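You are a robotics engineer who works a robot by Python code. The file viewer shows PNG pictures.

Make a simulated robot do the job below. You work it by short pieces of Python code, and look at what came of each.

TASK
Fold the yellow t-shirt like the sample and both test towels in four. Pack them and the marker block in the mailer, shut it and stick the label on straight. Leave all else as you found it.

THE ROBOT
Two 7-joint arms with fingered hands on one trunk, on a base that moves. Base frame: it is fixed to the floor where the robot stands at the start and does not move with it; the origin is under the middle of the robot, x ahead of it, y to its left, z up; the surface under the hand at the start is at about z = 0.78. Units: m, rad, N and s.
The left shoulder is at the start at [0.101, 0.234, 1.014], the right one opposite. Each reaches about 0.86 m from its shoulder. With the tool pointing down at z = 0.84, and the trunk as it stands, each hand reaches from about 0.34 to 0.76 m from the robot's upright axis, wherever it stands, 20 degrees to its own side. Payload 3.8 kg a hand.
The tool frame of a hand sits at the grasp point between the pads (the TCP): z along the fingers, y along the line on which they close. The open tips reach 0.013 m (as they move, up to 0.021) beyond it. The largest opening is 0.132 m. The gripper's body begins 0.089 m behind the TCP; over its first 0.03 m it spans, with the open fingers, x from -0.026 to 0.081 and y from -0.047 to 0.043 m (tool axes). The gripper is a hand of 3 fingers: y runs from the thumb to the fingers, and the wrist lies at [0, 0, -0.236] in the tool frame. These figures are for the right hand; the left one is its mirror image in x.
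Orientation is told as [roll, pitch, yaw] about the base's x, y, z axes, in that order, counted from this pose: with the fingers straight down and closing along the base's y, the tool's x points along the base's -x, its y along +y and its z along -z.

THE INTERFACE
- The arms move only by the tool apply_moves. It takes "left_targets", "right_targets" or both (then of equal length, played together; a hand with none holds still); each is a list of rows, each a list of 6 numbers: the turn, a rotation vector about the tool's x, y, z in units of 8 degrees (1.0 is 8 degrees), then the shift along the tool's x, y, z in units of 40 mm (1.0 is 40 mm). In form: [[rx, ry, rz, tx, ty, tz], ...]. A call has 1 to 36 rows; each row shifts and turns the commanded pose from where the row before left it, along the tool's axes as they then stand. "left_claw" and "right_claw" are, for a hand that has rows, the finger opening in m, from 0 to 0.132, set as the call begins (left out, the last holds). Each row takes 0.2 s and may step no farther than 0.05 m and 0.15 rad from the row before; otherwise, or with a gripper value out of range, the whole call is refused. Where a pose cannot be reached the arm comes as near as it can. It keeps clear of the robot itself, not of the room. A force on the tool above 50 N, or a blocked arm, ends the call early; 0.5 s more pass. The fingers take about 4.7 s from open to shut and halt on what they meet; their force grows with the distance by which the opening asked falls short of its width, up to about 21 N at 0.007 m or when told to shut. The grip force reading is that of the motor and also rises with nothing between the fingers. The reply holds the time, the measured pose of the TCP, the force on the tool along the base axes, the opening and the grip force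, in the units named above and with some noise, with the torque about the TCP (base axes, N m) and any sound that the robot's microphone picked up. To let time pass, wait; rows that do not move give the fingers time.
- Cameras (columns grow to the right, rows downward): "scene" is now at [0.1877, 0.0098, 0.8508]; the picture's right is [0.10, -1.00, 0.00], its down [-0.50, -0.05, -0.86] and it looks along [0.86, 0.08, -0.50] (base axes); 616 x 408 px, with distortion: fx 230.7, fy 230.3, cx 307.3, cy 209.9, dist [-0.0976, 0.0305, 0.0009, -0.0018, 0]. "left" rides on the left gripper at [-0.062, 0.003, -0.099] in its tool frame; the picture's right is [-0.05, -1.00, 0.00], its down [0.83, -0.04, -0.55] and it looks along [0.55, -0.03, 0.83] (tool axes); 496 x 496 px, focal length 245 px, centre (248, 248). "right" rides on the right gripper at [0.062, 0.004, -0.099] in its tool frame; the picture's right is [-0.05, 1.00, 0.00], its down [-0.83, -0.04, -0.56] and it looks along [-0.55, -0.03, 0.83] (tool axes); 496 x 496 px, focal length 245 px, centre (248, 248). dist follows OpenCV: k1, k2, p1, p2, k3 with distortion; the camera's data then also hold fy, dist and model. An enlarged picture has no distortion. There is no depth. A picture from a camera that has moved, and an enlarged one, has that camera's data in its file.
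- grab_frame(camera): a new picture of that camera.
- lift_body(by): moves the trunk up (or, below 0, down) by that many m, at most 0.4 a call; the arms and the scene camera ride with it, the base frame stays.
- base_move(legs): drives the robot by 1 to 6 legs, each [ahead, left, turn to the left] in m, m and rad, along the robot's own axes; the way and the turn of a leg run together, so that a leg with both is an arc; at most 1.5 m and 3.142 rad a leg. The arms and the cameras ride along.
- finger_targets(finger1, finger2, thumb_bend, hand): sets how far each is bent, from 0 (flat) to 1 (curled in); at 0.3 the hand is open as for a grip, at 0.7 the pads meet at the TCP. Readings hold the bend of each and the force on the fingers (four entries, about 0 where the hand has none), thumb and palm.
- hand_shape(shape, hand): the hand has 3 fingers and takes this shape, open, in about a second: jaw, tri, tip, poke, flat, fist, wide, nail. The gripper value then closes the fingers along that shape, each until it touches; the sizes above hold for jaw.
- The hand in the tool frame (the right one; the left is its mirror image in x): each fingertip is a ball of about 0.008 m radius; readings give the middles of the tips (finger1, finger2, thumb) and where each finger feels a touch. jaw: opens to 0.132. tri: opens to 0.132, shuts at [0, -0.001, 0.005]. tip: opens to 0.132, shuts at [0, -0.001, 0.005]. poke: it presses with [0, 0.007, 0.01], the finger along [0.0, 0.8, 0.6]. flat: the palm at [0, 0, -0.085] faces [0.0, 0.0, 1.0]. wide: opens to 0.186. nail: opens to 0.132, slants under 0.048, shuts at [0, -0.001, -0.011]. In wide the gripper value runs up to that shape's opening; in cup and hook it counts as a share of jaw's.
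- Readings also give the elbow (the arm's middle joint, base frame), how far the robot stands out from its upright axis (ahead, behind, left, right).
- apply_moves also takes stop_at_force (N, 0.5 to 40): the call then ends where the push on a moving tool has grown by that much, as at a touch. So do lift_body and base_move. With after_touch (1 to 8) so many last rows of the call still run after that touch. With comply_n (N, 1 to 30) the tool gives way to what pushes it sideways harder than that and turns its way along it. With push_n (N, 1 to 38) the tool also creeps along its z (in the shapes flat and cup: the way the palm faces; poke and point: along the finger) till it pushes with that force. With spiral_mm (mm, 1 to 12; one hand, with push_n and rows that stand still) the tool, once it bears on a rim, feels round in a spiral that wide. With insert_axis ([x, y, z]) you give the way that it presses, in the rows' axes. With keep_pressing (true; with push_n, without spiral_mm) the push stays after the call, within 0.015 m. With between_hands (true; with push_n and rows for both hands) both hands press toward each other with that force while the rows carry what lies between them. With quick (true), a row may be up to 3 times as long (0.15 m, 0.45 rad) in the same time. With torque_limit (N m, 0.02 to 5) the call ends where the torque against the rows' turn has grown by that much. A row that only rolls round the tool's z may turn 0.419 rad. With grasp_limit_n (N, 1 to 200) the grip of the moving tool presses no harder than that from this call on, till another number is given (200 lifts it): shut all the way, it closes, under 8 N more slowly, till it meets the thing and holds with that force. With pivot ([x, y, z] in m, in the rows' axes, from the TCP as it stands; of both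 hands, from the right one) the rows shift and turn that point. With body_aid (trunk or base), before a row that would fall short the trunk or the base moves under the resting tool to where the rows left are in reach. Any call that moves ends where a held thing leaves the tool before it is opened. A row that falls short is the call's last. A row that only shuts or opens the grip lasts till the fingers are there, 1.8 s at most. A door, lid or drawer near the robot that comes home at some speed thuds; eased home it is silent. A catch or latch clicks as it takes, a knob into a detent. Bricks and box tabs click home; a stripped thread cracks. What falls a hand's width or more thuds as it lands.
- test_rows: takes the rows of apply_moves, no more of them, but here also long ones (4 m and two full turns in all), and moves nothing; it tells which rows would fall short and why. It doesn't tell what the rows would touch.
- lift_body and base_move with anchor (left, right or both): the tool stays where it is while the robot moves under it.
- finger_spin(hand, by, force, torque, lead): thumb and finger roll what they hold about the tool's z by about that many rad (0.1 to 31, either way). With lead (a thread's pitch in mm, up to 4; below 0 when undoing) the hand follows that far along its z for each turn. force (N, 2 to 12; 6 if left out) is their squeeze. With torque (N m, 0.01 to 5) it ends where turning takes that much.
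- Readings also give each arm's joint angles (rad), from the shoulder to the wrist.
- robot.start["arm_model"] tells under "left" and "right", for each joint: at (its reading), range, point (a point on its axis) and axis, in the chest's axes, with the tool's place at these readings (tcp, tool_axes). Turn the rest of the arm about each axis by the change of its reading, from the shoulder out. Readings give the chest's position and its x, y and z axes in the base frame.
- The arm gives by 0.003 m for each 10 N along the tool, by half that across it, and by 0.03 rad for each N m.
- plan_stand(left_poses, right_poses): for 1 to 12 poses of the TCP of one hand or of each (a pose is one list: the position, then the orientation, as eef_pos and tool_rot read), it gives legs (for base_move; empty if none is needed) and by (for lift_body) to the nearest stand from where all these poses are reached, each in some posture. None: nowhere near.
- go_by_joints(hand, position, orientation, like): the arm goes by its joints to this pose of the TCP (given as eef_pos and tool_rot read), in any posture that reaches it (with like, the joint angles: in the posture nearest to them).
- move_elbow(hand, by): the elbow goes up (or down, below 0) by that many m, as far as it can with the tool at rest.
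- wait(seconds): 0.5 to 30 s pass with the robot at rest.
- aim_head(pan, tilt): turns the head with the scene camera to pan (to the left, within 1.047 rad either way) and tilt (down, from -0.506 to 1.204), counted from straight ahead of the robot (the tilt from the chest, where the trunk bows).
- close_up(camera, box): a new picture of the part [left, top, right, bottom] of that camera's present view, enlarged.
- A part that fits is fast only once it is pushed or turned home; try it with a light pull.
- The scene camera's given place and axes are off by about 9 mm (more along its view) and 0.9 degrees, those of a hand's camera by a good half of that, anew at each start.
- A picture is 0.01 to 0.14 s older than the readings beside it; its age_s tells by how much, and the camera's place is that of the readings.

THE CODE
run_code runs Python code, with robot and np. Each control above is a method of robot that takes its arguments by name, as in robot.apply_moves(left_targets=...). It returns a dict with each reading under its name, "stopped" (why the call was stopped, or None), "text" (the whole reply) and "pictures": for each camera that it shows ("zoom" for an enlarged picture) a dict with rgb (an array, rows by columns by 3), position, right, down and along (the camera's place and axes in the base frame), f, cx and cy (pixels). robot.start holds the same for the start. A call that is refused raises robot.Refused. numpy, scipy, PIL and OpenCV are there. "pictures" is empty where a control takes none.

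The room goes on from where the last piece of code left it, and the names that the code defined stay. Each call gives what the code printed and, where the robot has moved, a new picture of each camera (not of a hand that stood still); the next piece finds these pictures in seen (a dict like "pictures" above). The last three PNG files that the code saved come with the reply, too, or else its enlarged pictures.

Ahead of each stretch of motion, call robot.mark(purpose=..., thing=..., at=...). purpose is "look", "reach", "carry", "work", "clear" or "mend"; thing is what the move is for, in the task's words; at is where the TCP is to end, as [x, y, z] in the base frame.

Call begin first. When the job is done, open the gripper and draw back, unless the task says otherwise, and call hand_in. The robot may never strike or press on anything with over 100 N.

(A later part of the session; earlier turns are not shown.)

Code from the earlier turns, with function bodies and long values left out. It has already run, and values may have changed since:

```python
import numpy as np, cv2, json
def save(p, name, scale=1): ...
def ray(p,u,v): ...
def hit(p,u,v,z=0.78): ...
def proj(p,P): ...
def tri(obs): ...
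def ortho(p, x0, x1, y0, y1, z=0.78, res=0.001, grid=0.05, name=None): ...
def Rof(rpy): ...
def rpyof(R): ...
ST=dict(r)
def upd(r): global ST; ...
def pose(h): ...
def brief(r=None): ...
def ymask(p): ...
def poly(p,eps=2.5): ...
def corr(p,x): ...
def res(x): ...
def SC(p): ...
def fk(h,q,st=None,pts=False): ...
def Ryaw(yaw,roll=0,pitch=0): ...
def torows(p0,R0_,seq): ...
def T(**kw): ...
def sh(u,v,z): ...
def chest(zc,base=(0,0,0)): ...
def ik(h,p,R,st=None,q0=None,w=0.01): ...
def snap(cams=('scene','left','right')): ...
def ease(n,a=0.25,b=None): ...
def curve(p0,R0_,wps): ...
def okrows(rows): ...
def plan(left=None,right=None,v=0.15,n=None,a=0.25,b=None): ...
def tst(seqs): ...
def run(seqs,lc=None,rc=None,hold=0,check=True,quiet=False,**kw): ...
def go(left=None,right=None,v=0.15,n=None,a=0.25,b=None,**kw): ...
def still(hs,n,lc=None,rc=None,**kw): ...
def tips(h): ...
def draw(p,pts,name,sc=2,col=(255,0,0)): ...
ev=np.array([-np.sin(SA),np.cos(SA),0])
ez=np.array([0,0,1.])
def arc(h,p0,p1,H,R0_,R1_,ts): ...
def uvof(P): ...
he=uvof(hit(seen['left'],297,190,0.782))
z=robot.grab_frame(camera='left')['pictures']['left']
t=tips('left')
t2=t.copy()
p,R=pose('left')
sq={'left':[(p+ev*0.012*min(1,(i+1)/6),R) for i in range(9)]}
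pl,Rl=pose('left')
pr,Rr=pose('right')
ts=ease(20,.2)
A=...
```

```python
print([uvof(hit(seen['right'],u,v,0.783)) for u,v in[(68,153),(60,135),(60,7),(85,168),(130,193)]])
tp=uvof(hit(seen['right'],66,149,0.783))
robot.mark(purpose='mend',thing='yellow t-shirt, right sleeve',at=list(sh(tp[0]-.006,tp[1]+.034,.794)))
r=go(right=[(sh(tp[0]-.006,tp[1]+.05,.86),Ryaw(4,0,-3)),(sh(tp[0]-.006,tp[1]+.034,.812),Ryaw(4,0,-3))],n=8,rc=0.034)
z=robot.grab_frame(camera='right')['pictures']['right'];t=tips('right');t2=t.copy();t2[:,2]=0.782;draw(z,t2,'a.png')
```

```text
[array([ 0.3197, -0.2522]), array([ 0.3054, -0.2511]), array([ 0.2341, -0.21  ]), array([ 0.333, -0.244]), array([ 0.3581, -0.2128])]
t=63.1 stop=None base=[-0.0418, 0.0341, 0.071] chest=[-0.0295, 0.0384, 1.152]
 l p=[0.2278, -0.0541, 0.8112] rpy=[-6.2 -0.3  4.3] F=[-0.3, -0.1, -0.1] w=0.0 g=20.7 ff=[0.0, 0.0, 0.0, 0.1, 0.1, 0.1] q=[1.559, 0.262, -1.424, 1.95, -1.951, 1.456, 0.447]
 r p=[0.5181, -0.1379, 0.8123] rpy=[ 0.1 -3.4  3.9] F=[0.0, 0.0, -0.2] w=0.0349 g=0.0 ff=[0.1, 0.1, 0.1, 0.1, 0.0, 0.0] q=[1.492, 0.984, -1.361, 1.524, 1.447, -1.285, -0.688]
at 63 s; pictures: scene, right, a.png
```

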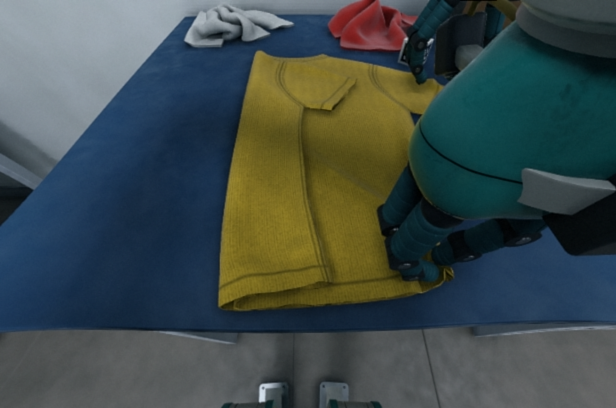

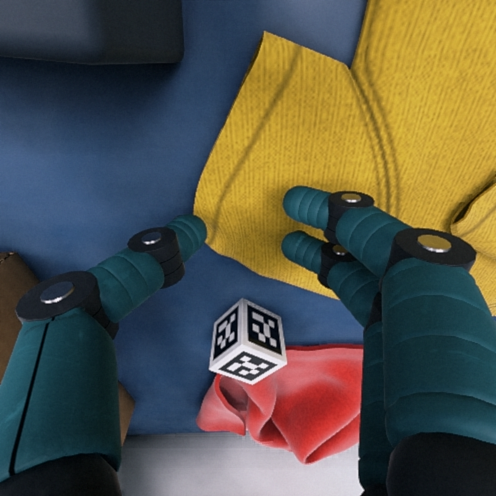

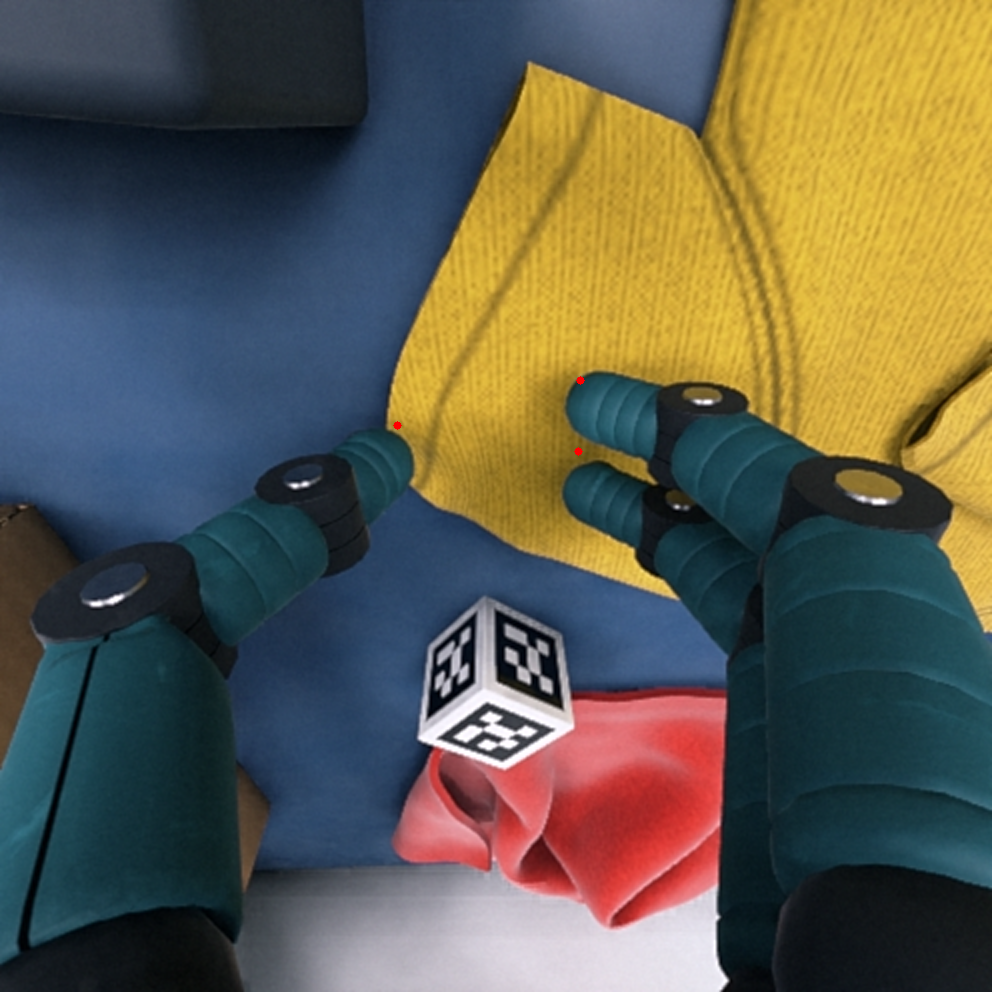

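```python
def pinch(hs,shift,n=9,nmove=6,push=7):
    r=still(hs,4,push_n=push)
    sq={}
    for h in hs:
        p,R=pose(h);sq[h]=[(p+np.array(shift[h])*min(1,(i+1)/nmove),R) for i in range(n)]
    r=run(sq,lc=0 if 'left' in hs else None,rc=0 if 'right' in hs else None,push_n=push,check=False)
    for h in hs: print(h,ST[h+'_fingertips'])
    return r
u,v=uvof(pose('right')[0])
r=go(right=[(sh(u+.004,v+.005,.796),Ryaw(4,0,-2))],n=3)
pinch(['right'],{'right':ev*0.013})
print(uvof(pose('right')[0]))
save(robot.close_up(camera='right',box=[150,130,350,330])['pictures']['zoom'],'b.png',1.4)
```

```text
t=64.2 stop=None base=[-0.0418, 0.0342, 0.071] chest=[-0.0295, 0.0384, 1.152]
 l p=[0.2278, -0.054, 0.8112] rpy=[-6.2 -0.3  4.3] F=[-0.3, 0.0, -0.1] w=0.0 g=20.9 ff=[0.1, 0.0, 0.0, 0.0, 0.0, 0.1] q=[1.559, 0.262, -1.424, 1.95, -1.951, 1.456, 0.447]
 r p=[0.5224, -0.1323, 0.7958] rpy=[ 0.1 -2.1  3.9] F=[0.1, -0.2, -0.3] w=0.0349 g=0.1 ff=[0.0, 0.0, 0.0, 0.0, 0.0, 0.0] q=[1.478, 0.934, -1.367, 1.45, 1.454, -1.281, -0.719]
t=65.7 stop=None base=[-0.0418, 0.0342, 0.071] chest=[-0.0302, 0.0385, 1.1521]
 l p=[0.2269, -0.0536, 0.8105] rpy=[-6.2 -0.3  4.3] F=[-0.2, -0.1, -0.3] w=0.0 g=21.0 ff=[0.0, 0.0, 0.1, 0.1, 0.0, 0.0] q=[1.557, 0.262, -1.426, 1.95, -1.951, 1.456, 0.447]
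 r p=[0.5228, -0.1325, 0.7933] rpy=[ 0.2 -2.2  4. ] F=[-1.1, -0.6, 8.9] w=0.0343 g=0.0 ff=[0.0, 0.0, 0.0, 0.0, 0.1, 0.0] q=[1.471, 0.93, -1.365, 1.443, 1.449, -1.276, -0.723]
t=68.3 stop=None base=[-0.0418, 0.0341, 0.071] chest=[-0.0298, 0.0385, 1.152]
 l p=[0.2273, -0.0536, 0.8108] rpy=[-6.2 -0.3  4.3] F=[-0.3, -0.2, -0.2] w=0.0 g=21.2 ff=[0.0, 0.1, 0.0, 0.0, 0.1, 0.0] q=[1.559, 0.262, -1.424, 1.95, -1.951, 1.457, 0.447]
 r p=[0.5216, -0.1187, 0.7936] rpy=[ 0.  -1.9  4. ] F=[-0.1, 0.2, 5.1] w=0.0 g=21.2 ff=[0.0, 0.0, 0.0, 0.1, 0.1, 0.0] q=[1.482, 0.899, -1.365, 1.436, 1.445, -1.29, -0.7]
right [[0.0114, 0.0035, 0.0049], [-0.0114, 0.0051, 0.0059], [-0.0002, -0.0084, 0.0043]]
[ 0.3149 -0.1987]
at 69 s; pictures: scene, right, b.png
```

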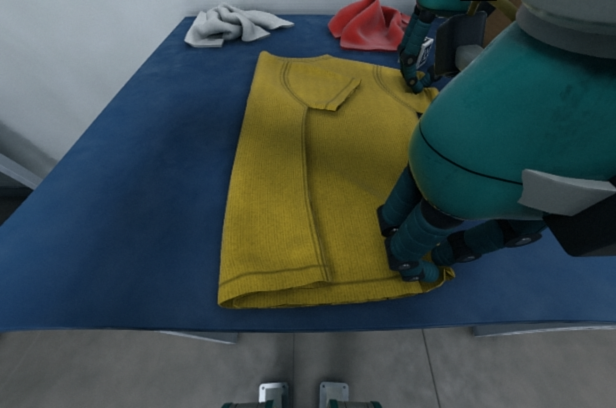

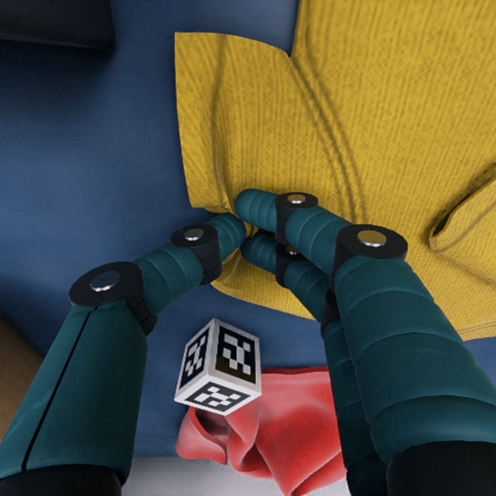

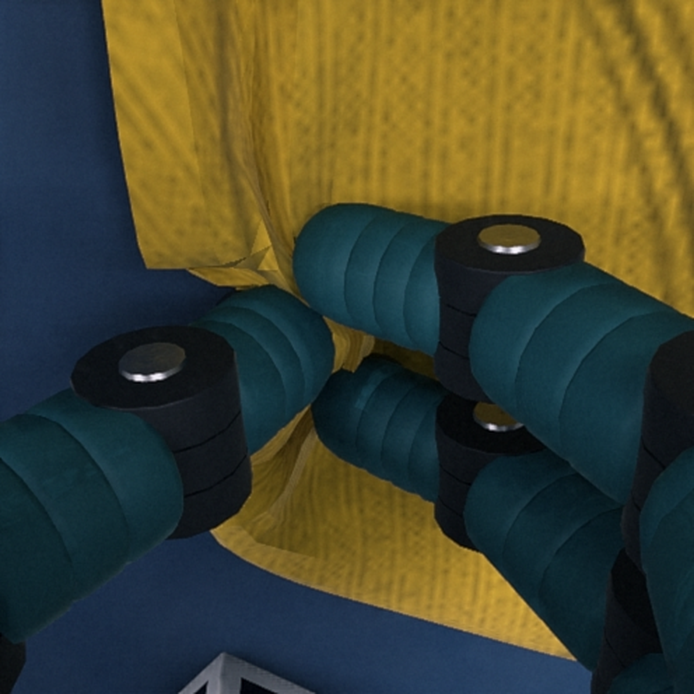

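```python
pl,Rl=pose('left');pr,Rr=pose('right');ts=ease(16,.2)
A={'left':arc('left',pl,sh(.026,-.103,.808),0.004,Rl,Ryaw(4,-12),ts),'right':arc('right',pr,sh(.315,-.026,.810),0.062,Rr,Ryaw(4,-10,-6),ts)}
robot.mark(purpose='work',thing='yellow t-shirt, fold right side in',at=list(A['right'][-1][0]))
r=run(A)
save(robot.close_up(camera='right',box=[50,50,400,400])['pictures']['zoom'],'a.png',1.4)
save(robot.close_up(camera='left',box=[130,0,430,300])['pictures']['zoom'],'b.png',1.4)
```

```text
t=73.2 stop=None base=[-0.0418, 0.0341, 0.071] chest=[-0.0293, 0.0384, 1.152]
 l p=[0.2269, -0.0439, 0.808] rpy=[-12.    0.2   3.8] F=[-0.1, 0.2, 0.1] w=0.0 g=20.7 ff=[0.1, 0.0, 0.0, 0.0, 0.0, 0.0] q=[1.503, 0.354, -1.422, 2.046, -2.023, 1.377, 0.435]
 r p=[0.5094, 0.0528, 0.8074] rpy=[-10.   -6.3   4.3] F=[-0.3, -0.3, -0.2] w=0.0 g=20.8 ff=[0.1, 0.1, 0.1, 0.0, 0.0, 0.0] q=[1.669, 0.408, -1.447, 1.189, 1.325, -1.459, -0.401]
at 73 s; pictures: scene, right, left, a.png, b.png
```

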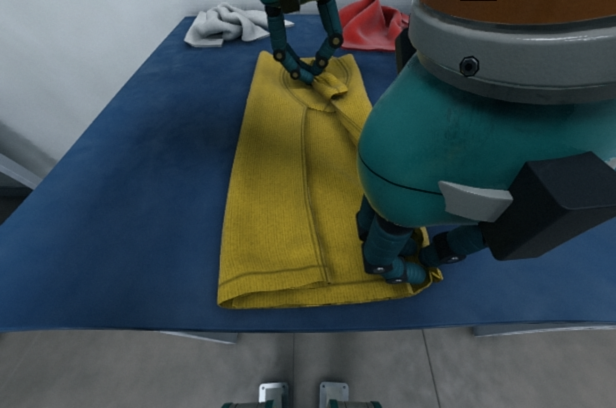

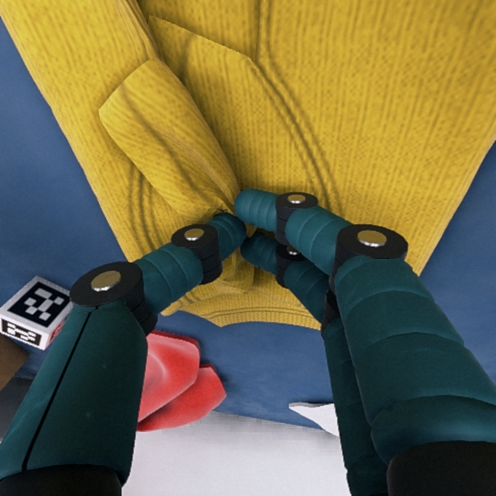

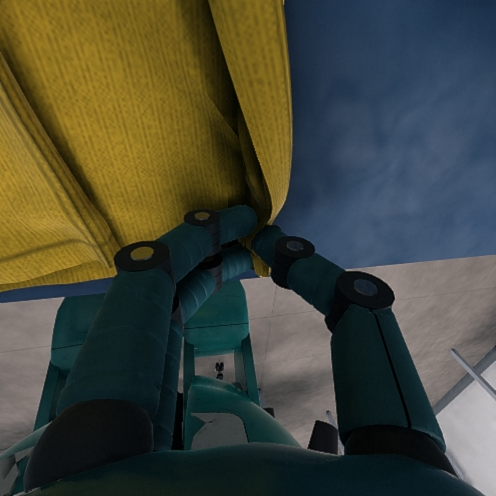

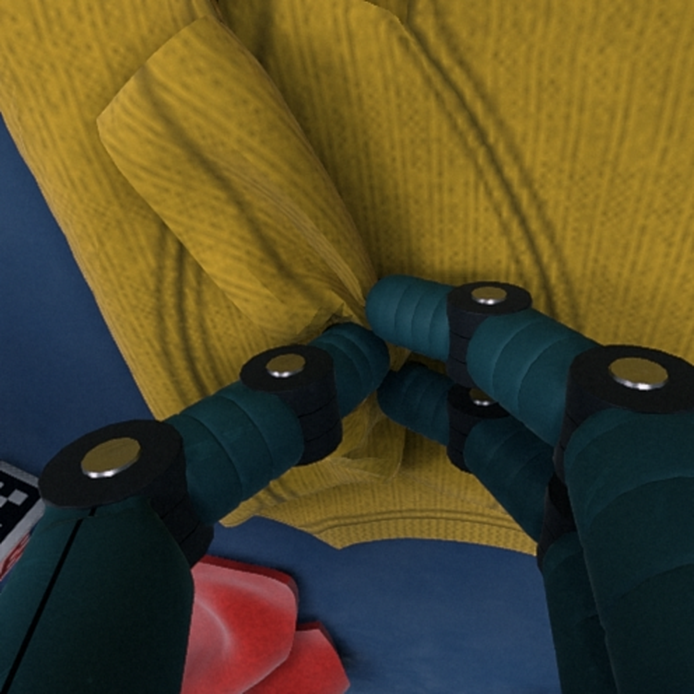

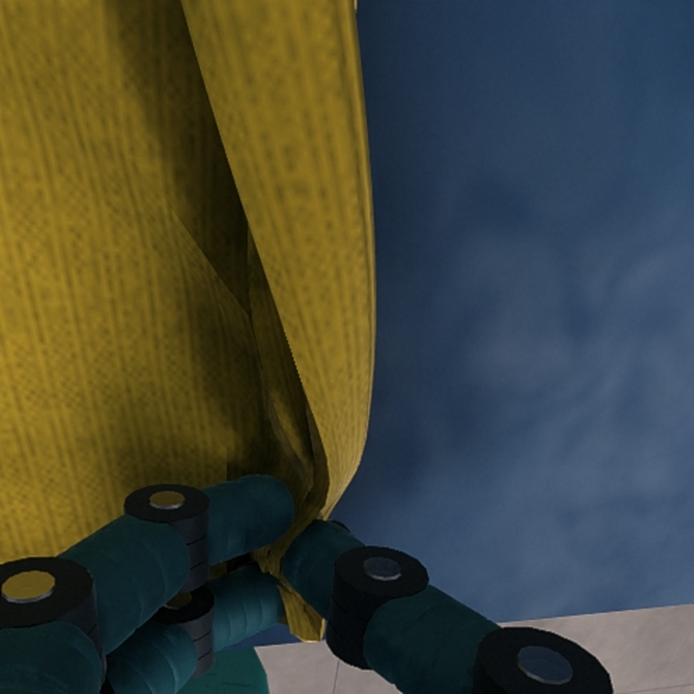

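```python
print('right edge',[uvof(hit(seen['right'],u,v,0.784)) for u,v in[(0,20),(68,140),(135,258),(160,313)]])
print('left edge',[uvof(hit(seen['right'],u,v,0.784)) for u,v in[(495,142),(420,275)]])
print('left edge S',[uvof(hit(SC(seen['scene']),u,v,0.784)) for u,v in[(217,305),(222,235),(236,150),(261,51)]])
r=go(left=[(sh(.026,-.088,.805),Ryaw(4,-8))],n=4)
save(robot.close_up(camera='left',box=[130,0,430,300])['pictures']['zoom'],'b.png',1.4)
save(robot.close_up(camera='scene',box=[340,210,470,320])['pictures']['zoom'],'a.png',1.4)
```

```text
right edge [array([ 0.2289, -0.1236]), array([ 0.2741, -0.1206]), array([ 0.3552, -0.1151]), array([ 0.422, -0.117])]
left edge [array([0.2778, 0.07  ]), array([0.3523, 0.0696])]
left edge S [array([-0.0076,  0.0533]), array([0.0545, 0.0603]), array([0.1687, 0.0657]), array([0.4546, 0.0664])]
t=74.4 stop=None base=[-0.0418, 0.0341, 0.071] chest=[-0.0293, 0.0384, 1.152]
 l p=[0.2259, -0.0285, 0.8052] rpy=[-8.1  0.1  4. ] F=[0.0, -0.4, 0.9] w=0.0 g=21.3 ff=[0.0, 0.0, 0.0, 0.0, 0.0, 0.0] q=[1.518, 0.356, -1.436, 2.046, -1.988, 1.424, 0.442]
 r p=[0.5094, 0.0527, 0.8073] rpy=[-10.   -6.2   4.3] F=[-0.1, -0.4, -0.1] w=0.0 g=20.7 ff=[0.1, 0.0, 0.1, 0.0, 0.1, 0.0] q=[1.669, 0.408, -1.447, 1.189, 1.325, -1.457, -0.401]
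at 74 s; pictures: scene, left, b.png, a.png
```

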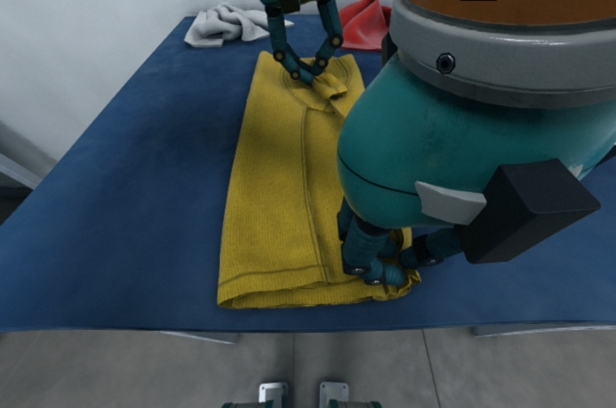

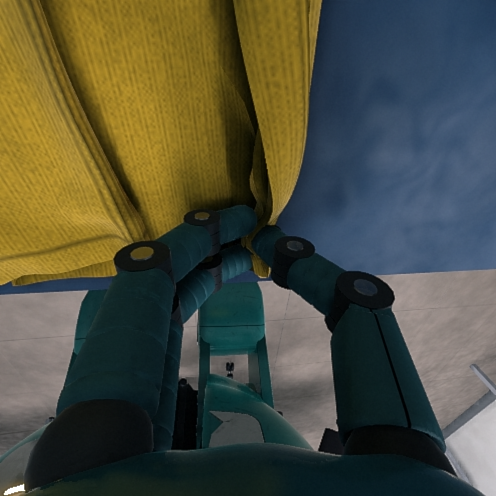

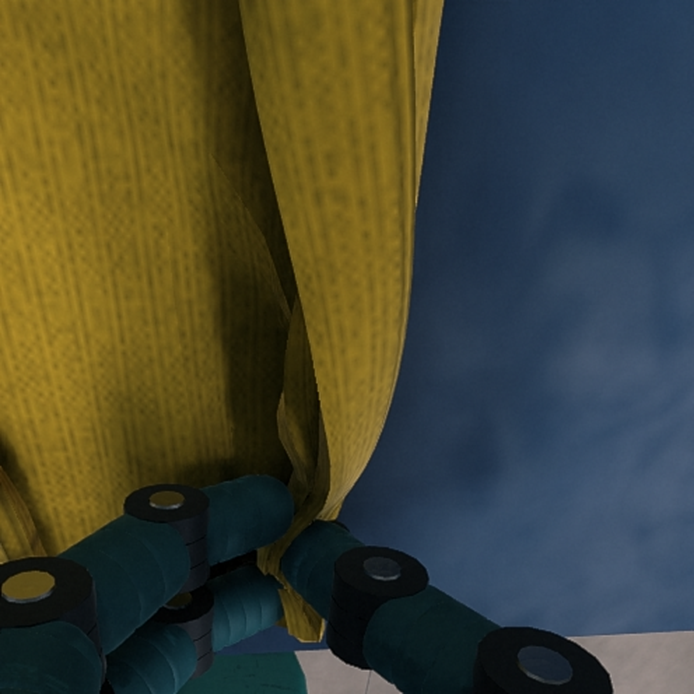

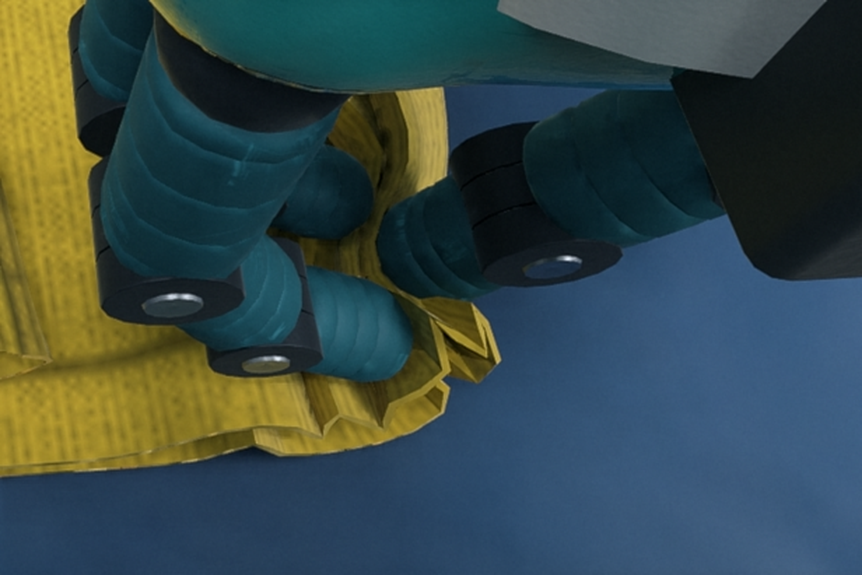

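```python
r=go(left=[(sh(.026,-.090,.818),Ryaw(4,-8)),(sh(.025,-.080,.818),Ryaw(4,-10)),(sh(.024,-.074,.812),Ryaw(4,-10))],right=[(sh(.317,-.015,.818),Ryaw(4,-8,-7)),(sh(.320,.008,.812),Ryaw(4,-5,-8))],n=7)
save(robot.close_up(camera='left',box=[130,0,430,300])['pictures']['zoom'],'b.png',1.4)
save(robot.close_up(camera='scene',box=[340,210,470,320])['pictures']['zoom'],'a.png',1.4)
```

```text
t=76.2 stop=None base=[-0.0418, 0.0342, 0.071] chest=[-0.0293, 0.0386, 1.152]
 l p=[0.2225, -0.0146, 0.812] rpy=[-9.9  0.   4. ] F=[0.4, 0.0, 0.1] w=0.0 g=20.6 ff=[0.1, 0.0, 0.0, 0.1, 0.0, 0.0] q=[1.501, 0.419, -1.426, 2.124, -2.007, 1.41, 0.45]
 r p=[0.5118, 0.088, 0.8118] rpy=[-5.1 -7.9  4. ] F=[-0.8, -0.5, -0.3] w=0.0 g=21.2 ff=[0.0, 0.0, 0.0, 0.0, 0.0, 0.0] q=[1.667, 0.37, -1.408, 1.161, 1.312, -1.403, -0.393]
at 77 s; pictures: scene, right, left, b.png, a.png
```

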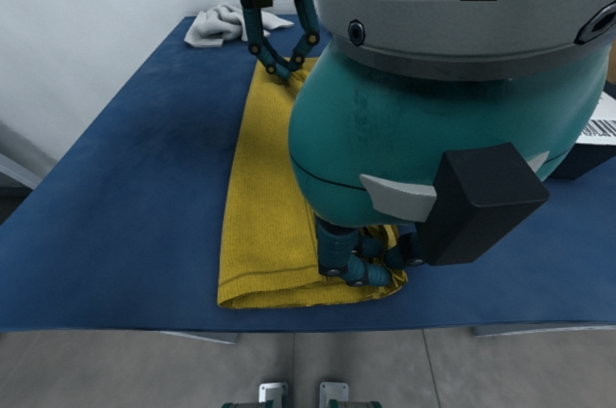

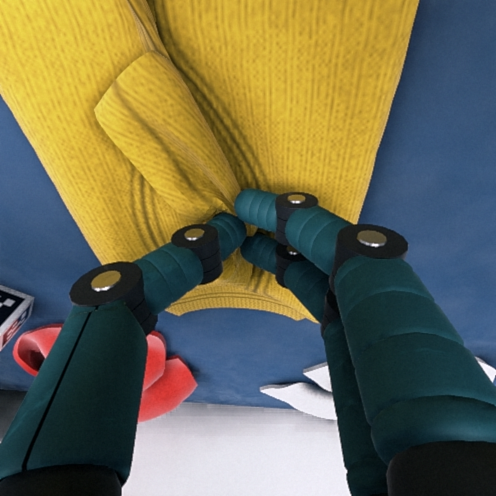

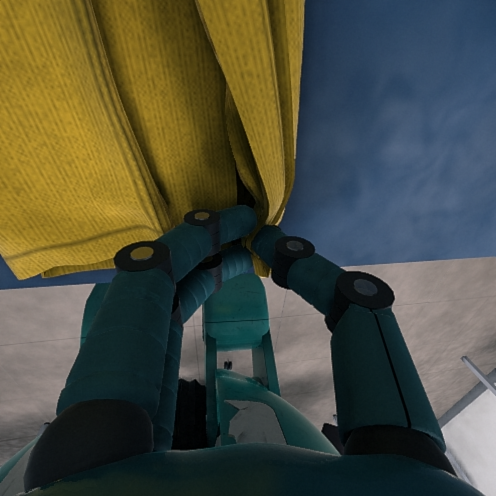

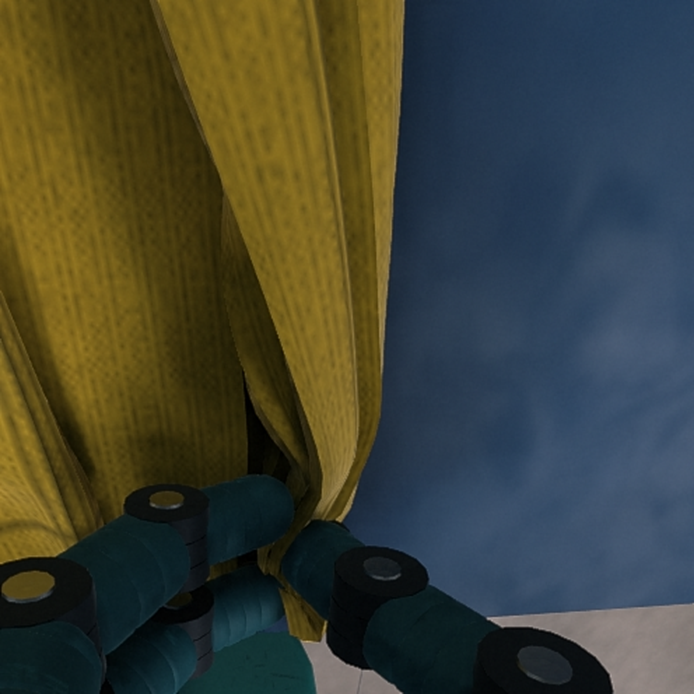

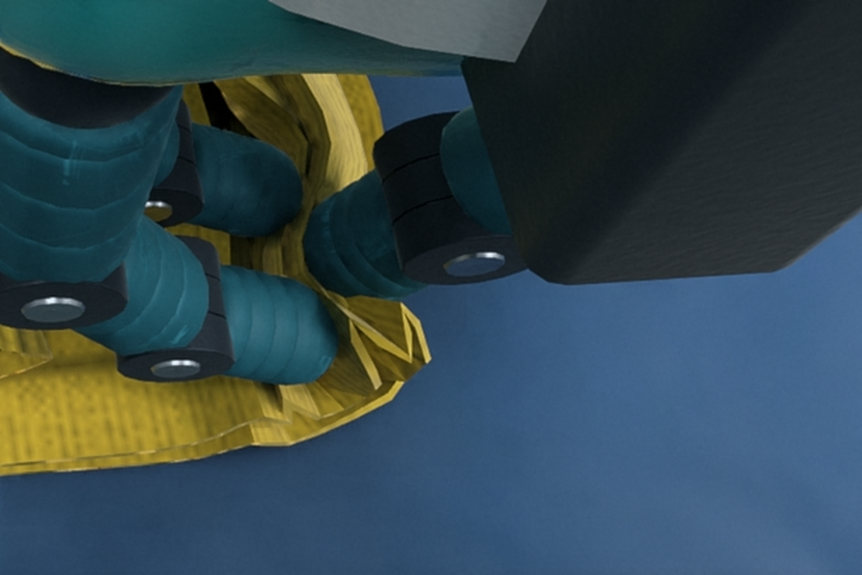

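```python
print('right edge',[uvof(hit(seen['right'],u,v,0.784)) for u,v in[(0,95),(50,180),(100,262)]],uvof(hit(seen['left'],305,5,0.785)),uvof(hit(seen['left'],297,150,0.785)))
robot.mark(purpose='work',thing='yellow t-shirt, smooth the folded edge',at=list(sh(.32,.06,.809)))
r=go(left=[(sh(.024,-.064,.812),Ryaw(4,3))],right=[(sh(.320,.018,.811),Ryaw(4,4,-8))],n=5,lc=0.022,rc=0.022,b=0)
r=go(left=[(sh(.024,-.055,.8115),Ryaw(4,7)),(sh(.024,-.03,.8115),Ryaw(4,7))],right=[(sh(.318,.028,.8095),Ryaw(4,7,-8)),(sh(.314,.055,.809),Ryaw(4,7,-8))],n=7,a=0)
save(robot.close_up(camera='left',box=[130,0,430,300])['pictures']['zoom'],'b.png',1.4)
save(robot.close_up(camera='right',box=[0,0,350,350])['pictures']['zoom'],'a.png',1.4)
```

```text
right edge [array([ 0.2591, -0.1008]), array([ 0.2997, -0.1031]), array([ 0.3642, -0.1053])] [ 0.1126 -0.0959] [ 0.06   -0.1017]
t=79.2 stop=None base=[-0.0418, 0.0342, 0.071] chest=[-0.0292, 0.0382, 1.1518]
 l p=[0.2213, -0.0052, 0.812] rpy=[3.1 0.1 4. ] F=[-0.2, -0.2, -0.2] w=0.0214 g=0.1 ff=[0.0, 0.0, 0.0, 0.0, 0.0, 0.0] q=[1.588, 0.297, -1.449, 1.993, -1.855, 1.571, 0.463]
 r p=[0.5118, 0.0975, 0.811] rpy=[ 4.1 -7.9  3.6] F=[0.1, -0.1, -0.2] w=0.0228 g=0.0 ff=[0.1, 0.1, 0.1, 0.0, 0.1, 0.1] q=[1.625, 0.45, -1.372, 1.246, 1.34, -1.274, -0.407]
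t=81.0 stop=None base=[-0.0418, 0.0342, 0.071] chest=[-0.0292, 0.0385, 1.1518]
 l p=[0.2198, 0.0301, 0.812] rpy=[ 6.7 -0.3  4.1] F=[0.0, -0.2, 0.3] w=0.0214 g=0.1 ff=[0.0, 0.0, 0.0, 0.0, 0.1, 0.1] q=[1.588, 0.356, -1.471, 2.058, -1.836, 1.607, 0.476]
 r p=[0.5033, 0.1338, 0.8089] rpy=[ 7. -8.  4.] F=[-0.3, -0.1, 0.0] w=0.0228 g=0.0 ff=[0.0, 0.1, 0.0, 0.1, 0.0, 0.0] q=[1.623, 0.379, -1.351, 1.197, 1.332, -1.246, -0.403]
at 82 s; pictures: scene, right, left, b.png, a.png
```

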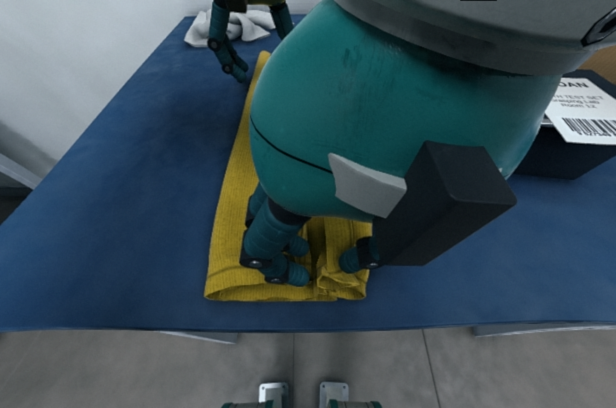

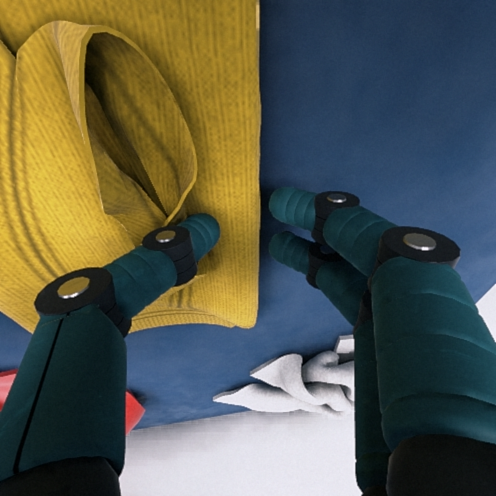

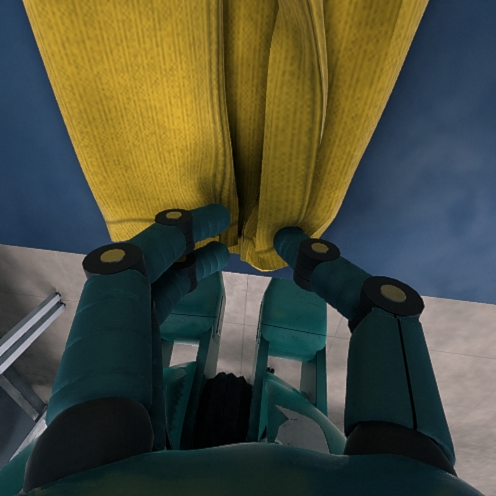

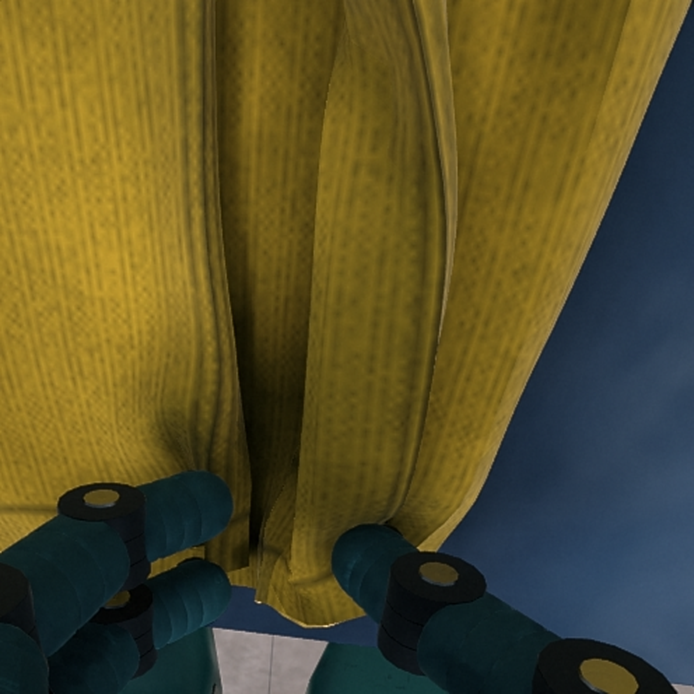

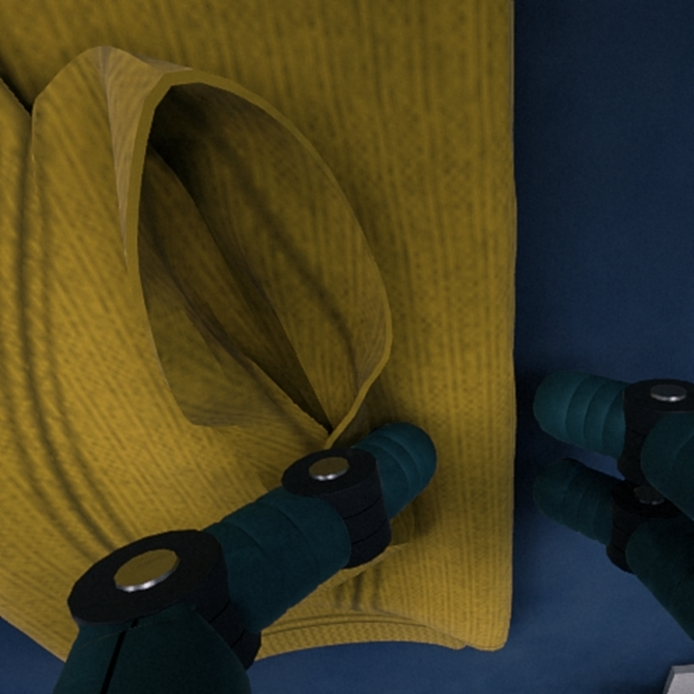

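```python
robot.mark(purpose='clear',thing='yellow t-shirt',at=[0.45,-0.03,0.95])
pl,Rl=pose('left');pr,Rr=pose('right')
r=go(left=[(pl+ez*.03,Ryaw(4,4)),((0.27,0.13,0.91),Ryaw(4)),((0.35,0.19,0.95),Ryaw(4))],right=[(pr+ez*.035,Ryaw(4,4,-6)),((0.48,0.03,0.92),Ryaw(4)),((0.42,-0.05,0.95),Ryaw(4))],n=10,lc=0.036,rc=0.036)
P6=snap()
ortho(SC(P6['scene']),0.12,0.7,-0.15,0.25,z=0.785,res=0.0006,name='a.png');
save(robot.close_up(camera='scene',box=[180,30,420,320])['pictures']['zoom'],'b.png',1.8)
save(robot.close_up(camera='scene',box=[240,40,380,140])['pictures']['zoom'],'c.png',1.5)
```

```text
t=85.1 stop=None base=[-0.0418, 0.0342, 0.071] chest=[-0.0291, 0.0385, 1.1518]
 l p=[0.3502, 0.1891, 0.9495] rpy=[0. 0. 4.] F=[-0.5, 0.0, 0.4] w=0.035 g=0.1 ff=[0.1, 0.0, 0.0, 0.0, 0.0, 0.0] q=[1.621, 1.023, -1.127, 2.087, -1.518, 1.623, -0.148]
 r p=[0.4204, -0.05, 0.9499] rpy=[0.1 0.1 4.2] F=[0.1, -0.2, -0.1] w=0.0363 g=0.1 ff=[0.0, 0.1, 0.1, 0.0, 0.1, 0.1] q=[1.688, 0.97, -1.203, 1.873, 1.63, -1.592, -0.304]
at 85 s; pictures: scene, right, left, a.png, b.png, c.png
```

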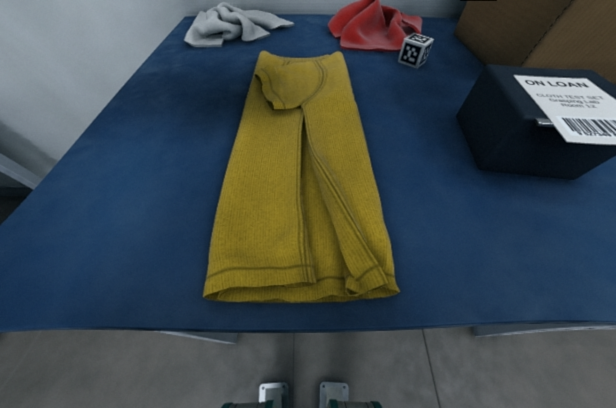

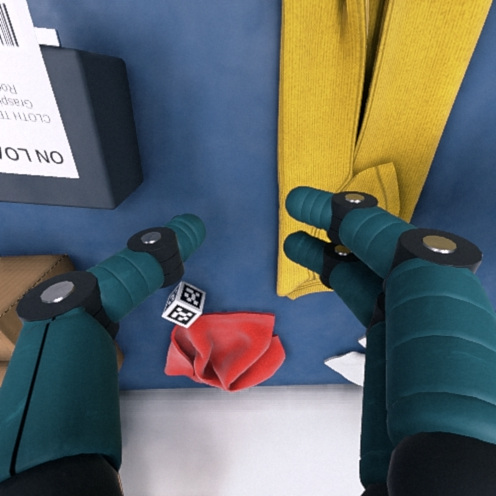

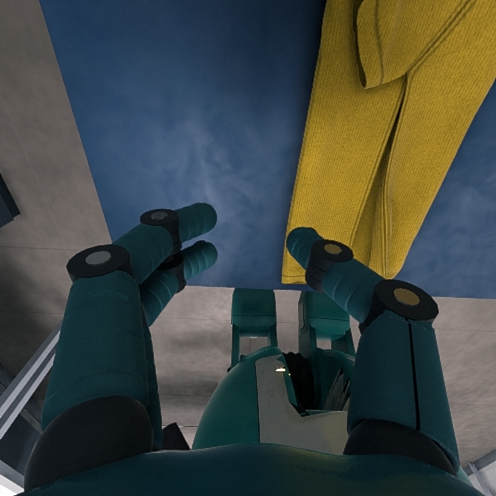

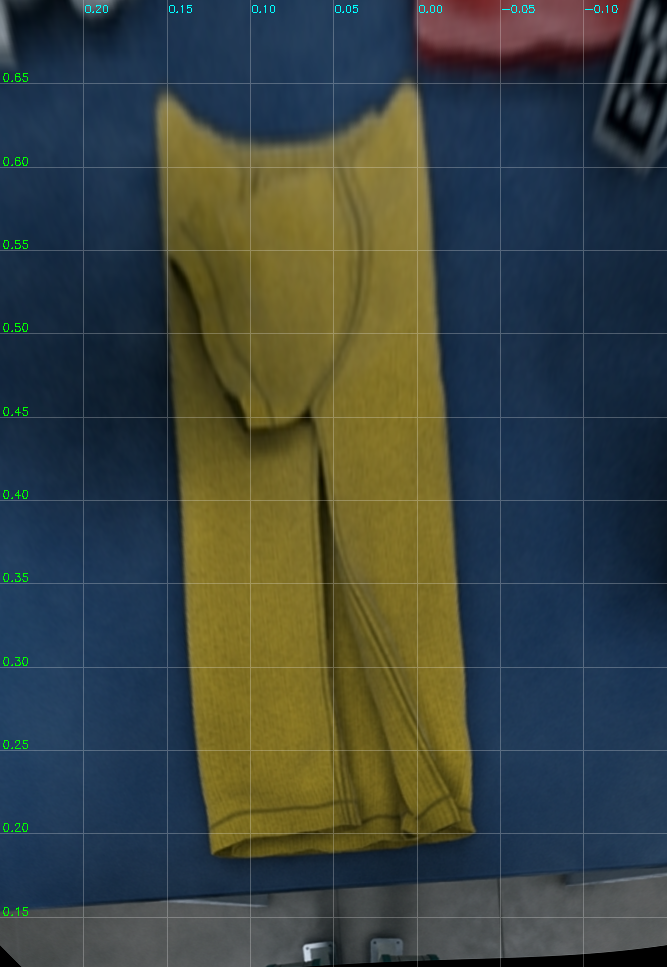

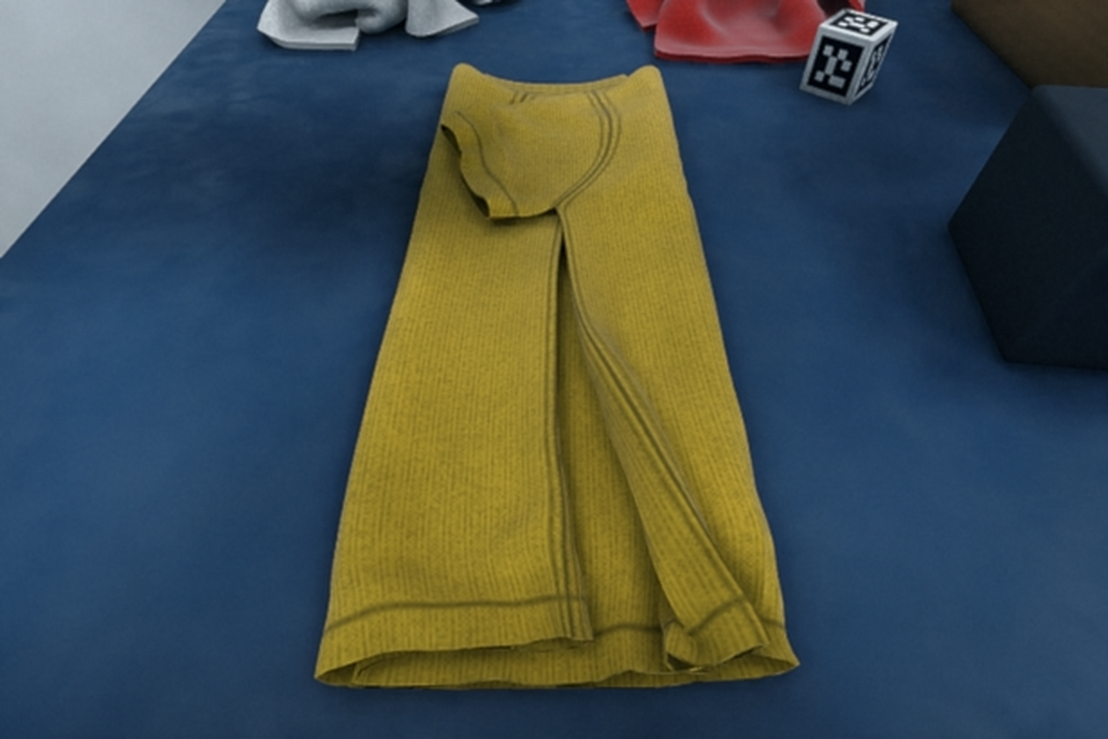

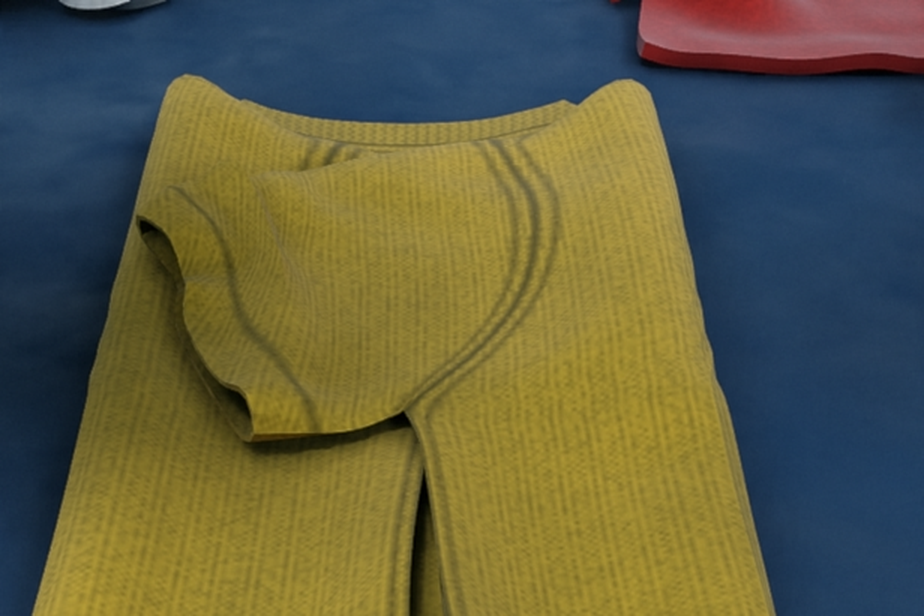

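```python
robot.mark(purpose='work',thing='yellow t-shirt, smooth the hem corner',at=[0.226,0.02,0.809])
r=go(right=[((0.28,-0.05,0.88),Ryaw(4,-8)),((0.228,-0.051,0.83),Ryaw(4,-10)),((0.226,-0.046,0.8095),Ryaw(4,-10)),((0.225,-0.02,0.809),Ryaw(4,-10))],n=14)
save(robot.close_up(camera='right',box=[150,100,450,400])['pictures']['zoom'],'a.png',1.4)
```

```text
t=88.3 stop=None base=[-0.0418, 0.0341, 0.071] chest=[-0.0289, 0.0385, 1.1513]
 l p=[0.3498, 0.1888, 0.95] rpy=[ 0.1 -0.1  4.1] F=[-0.4, -0.1, 0.2] w=0.035 g=0.0 ff=[0.0, 0.1, 0.0, 0.0, 0.0, 0.0] q=[1.625, 1.023, -1.127, 2.091, -1.518, 1.627, -0.145]
 r p=[0.2244, -0.0194, 0.8084] rpy=[-10.1   0.2   3.9] F=[0.1, -0.2, 0.0] w=0.0363 g=0.1 ff=[0.0, 0.0, 0.1, 0.1, 0.1, 0.1] q=[1.517, 0.627, -1.501, 2.286, 1.272, -1.637, 0.433]
at 88 s; pictures: scene, right, a.png
```

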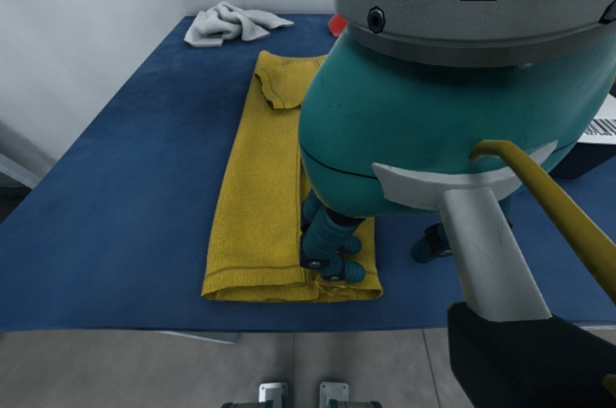

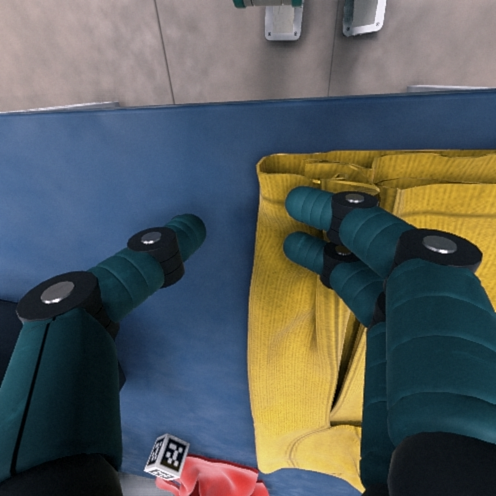

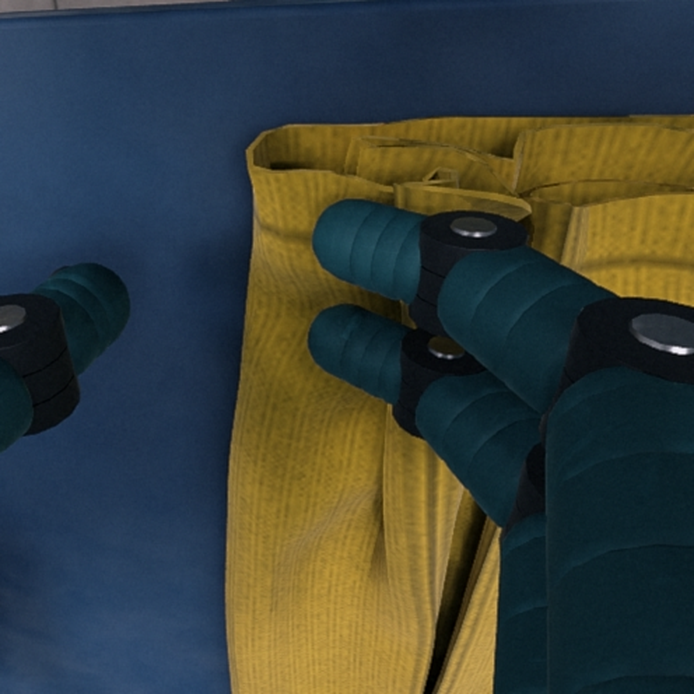

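```python
r=go(right=[((0.224,-0.012,0.812),Ryaw(4,-10)),((0.223,0.01,0.8125),Ryaw(4,-10)),((0.222,0.035,0.8125),Ryaw(4,-10))],n=8)
save(robot.close_up(camera='right',box=[100,100,400,400])['pictures']['zoom'],'a.png',1.4)
```

```text
t=90.2 stop=None base=[-0.0418, 0.0342, 0.071] chest=[-0.0289, 0.0386, 1.1513]
 l p=[0.3497, 0.1889, 0.95] rpy=[ 0.1 -0.1  4.1] F=[-0.3, -0.1, 0.3] w=0.035 g=0.1 ff=[0.0, 0.0, 0.1, 0.1, 0.0, 0.0] q=[1.625, 1.023, -1.127, 2.091, -1.518, 1.627, -0.145]
 r p=[0.2225, 0.0349, 0.8131] rpy=[-10.1  -0.3   3.8] F=[0.1, -0.3, -0.2] w=0.0363 g=0.2 ff=[0.0, 0.0, 0.0, 0.0, 0.1, 0.0] q=[1.557, 0.456, -1.471, 2.149, 1.311, -1.665, 0.464]
at 90 s; pictures: scene, right, a.png
```

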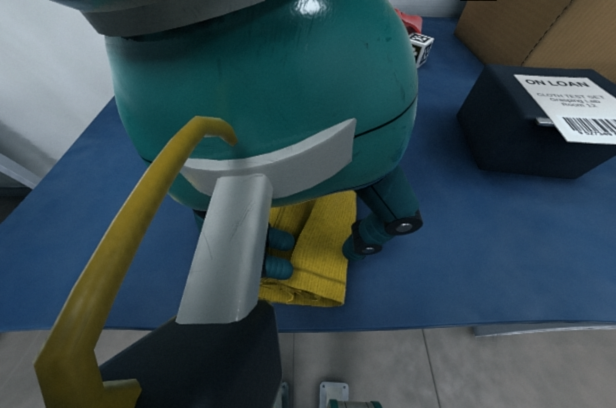

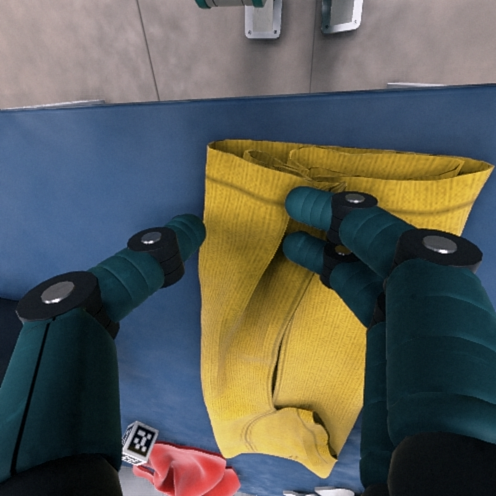

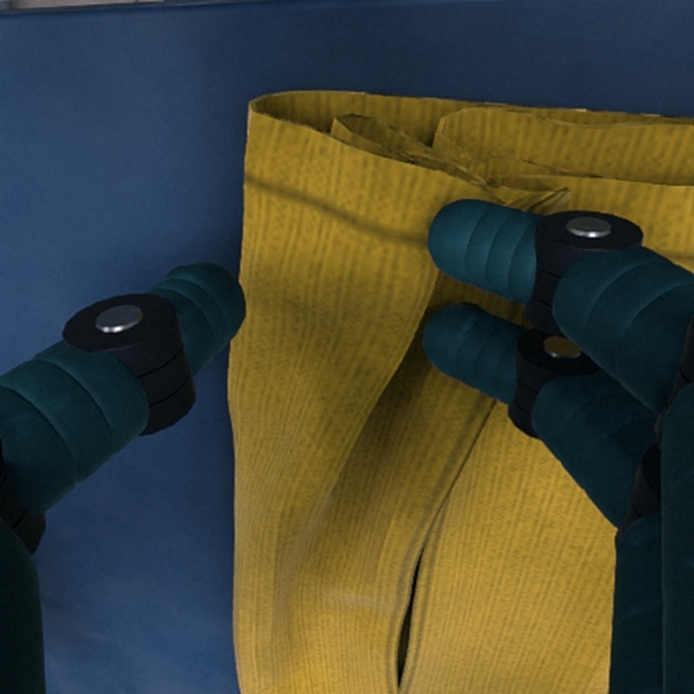

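```python
robot.mark(purpose='mend',thing='yellow t-shirt, hem end',at=[0.223,0.005,0.8125])
r=go(right=[((0.224,0.004,0.8125),Ryaw(4,-10))],n=5)
save(robot.close_up(camera='right',box=[100,100,496,400])['pictures']['zoom'],'a.png',1.4)
robot.mark(purpose='reach',thing='yellow t-shirt, shoulders',at=[0.42,-0.03,0.95])
r=go(right=[((0.226,0.004,0.845),Ryaw(4,-7)),((0.31,-0.03,0.92),Ryaw(4)),((0.42,-0.03,0.95),Ryaw(4))],n=9)
P6=snap()
ortho(SC(P6['scene']),0.12,0.7,-0.15,0.25,z=0.785,res=0.0006,name='b.png');
save(robot.close_up(camera='scene',box=[180,30,420,320])['pictures']['zoom'],'c.png',1.8)
```

```text
t=91.6 stop=None base=[-0.0418, 0.0342, 0.071] chest=[-0.0289, 0.0385, 1.1513]
 l p=[0.3498, 0.189, 0.95] rpy=[ 0.1 -0.1  4.1] F=[-0.4, -0.1, 0.3] w=0.035 g=0.0 ff=[0.0, 0.0, 0.0, 0.1, 0.1, 0.0] q=[1.625, 1.023, -1.127, 2.091, -1.518, 1.627, -0.145]
 r p=[0.2244, 0.0039, 0.8124] rpy=[-9.8  0.2  4.4] F=[-0.1, -0.2, -0.1] w=0.0363 g=0.1 ff=[0.1, 0.0, 0.0, 0.0, 0.1, 0.0] q=[1.534, 0.557, -1.48, 2.232, 1.295, -1.651, 0.436]
t=93.8 stop=None base=[-0.0418, 0.0341, 0.071] chest=[-0.0291, 0.0385, 1.1516]
 l p=[0.3498, 0.1888, 0.95] rpy=[ 0.1 -0.1  4.1] F=[-0.1, -0.2, 0.0] w=0.035 g=0.0 ff=[0.0, 0.0, 0.0, 0.0, 0.1, 0.0] q=[1.625, 1.023, -1.127, 2.091, -1.518, 1.625, -0.145]
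 r p=[0.4195, -0.0301, 0.9508] rpy=[-0.1 -0.1  3.9] F=[0.4, 0.0, -0.4] w=0.0363 g=0.1 ff=[0.0, 0.1, 0.0, 0.0, 0.0, 0.0] q=[1.674, 0.902, -1.162, 1.847, 1.602, -1.632, -0.265]
at 94 s; pictures: scene, right, a.png, b.png, c.png
```

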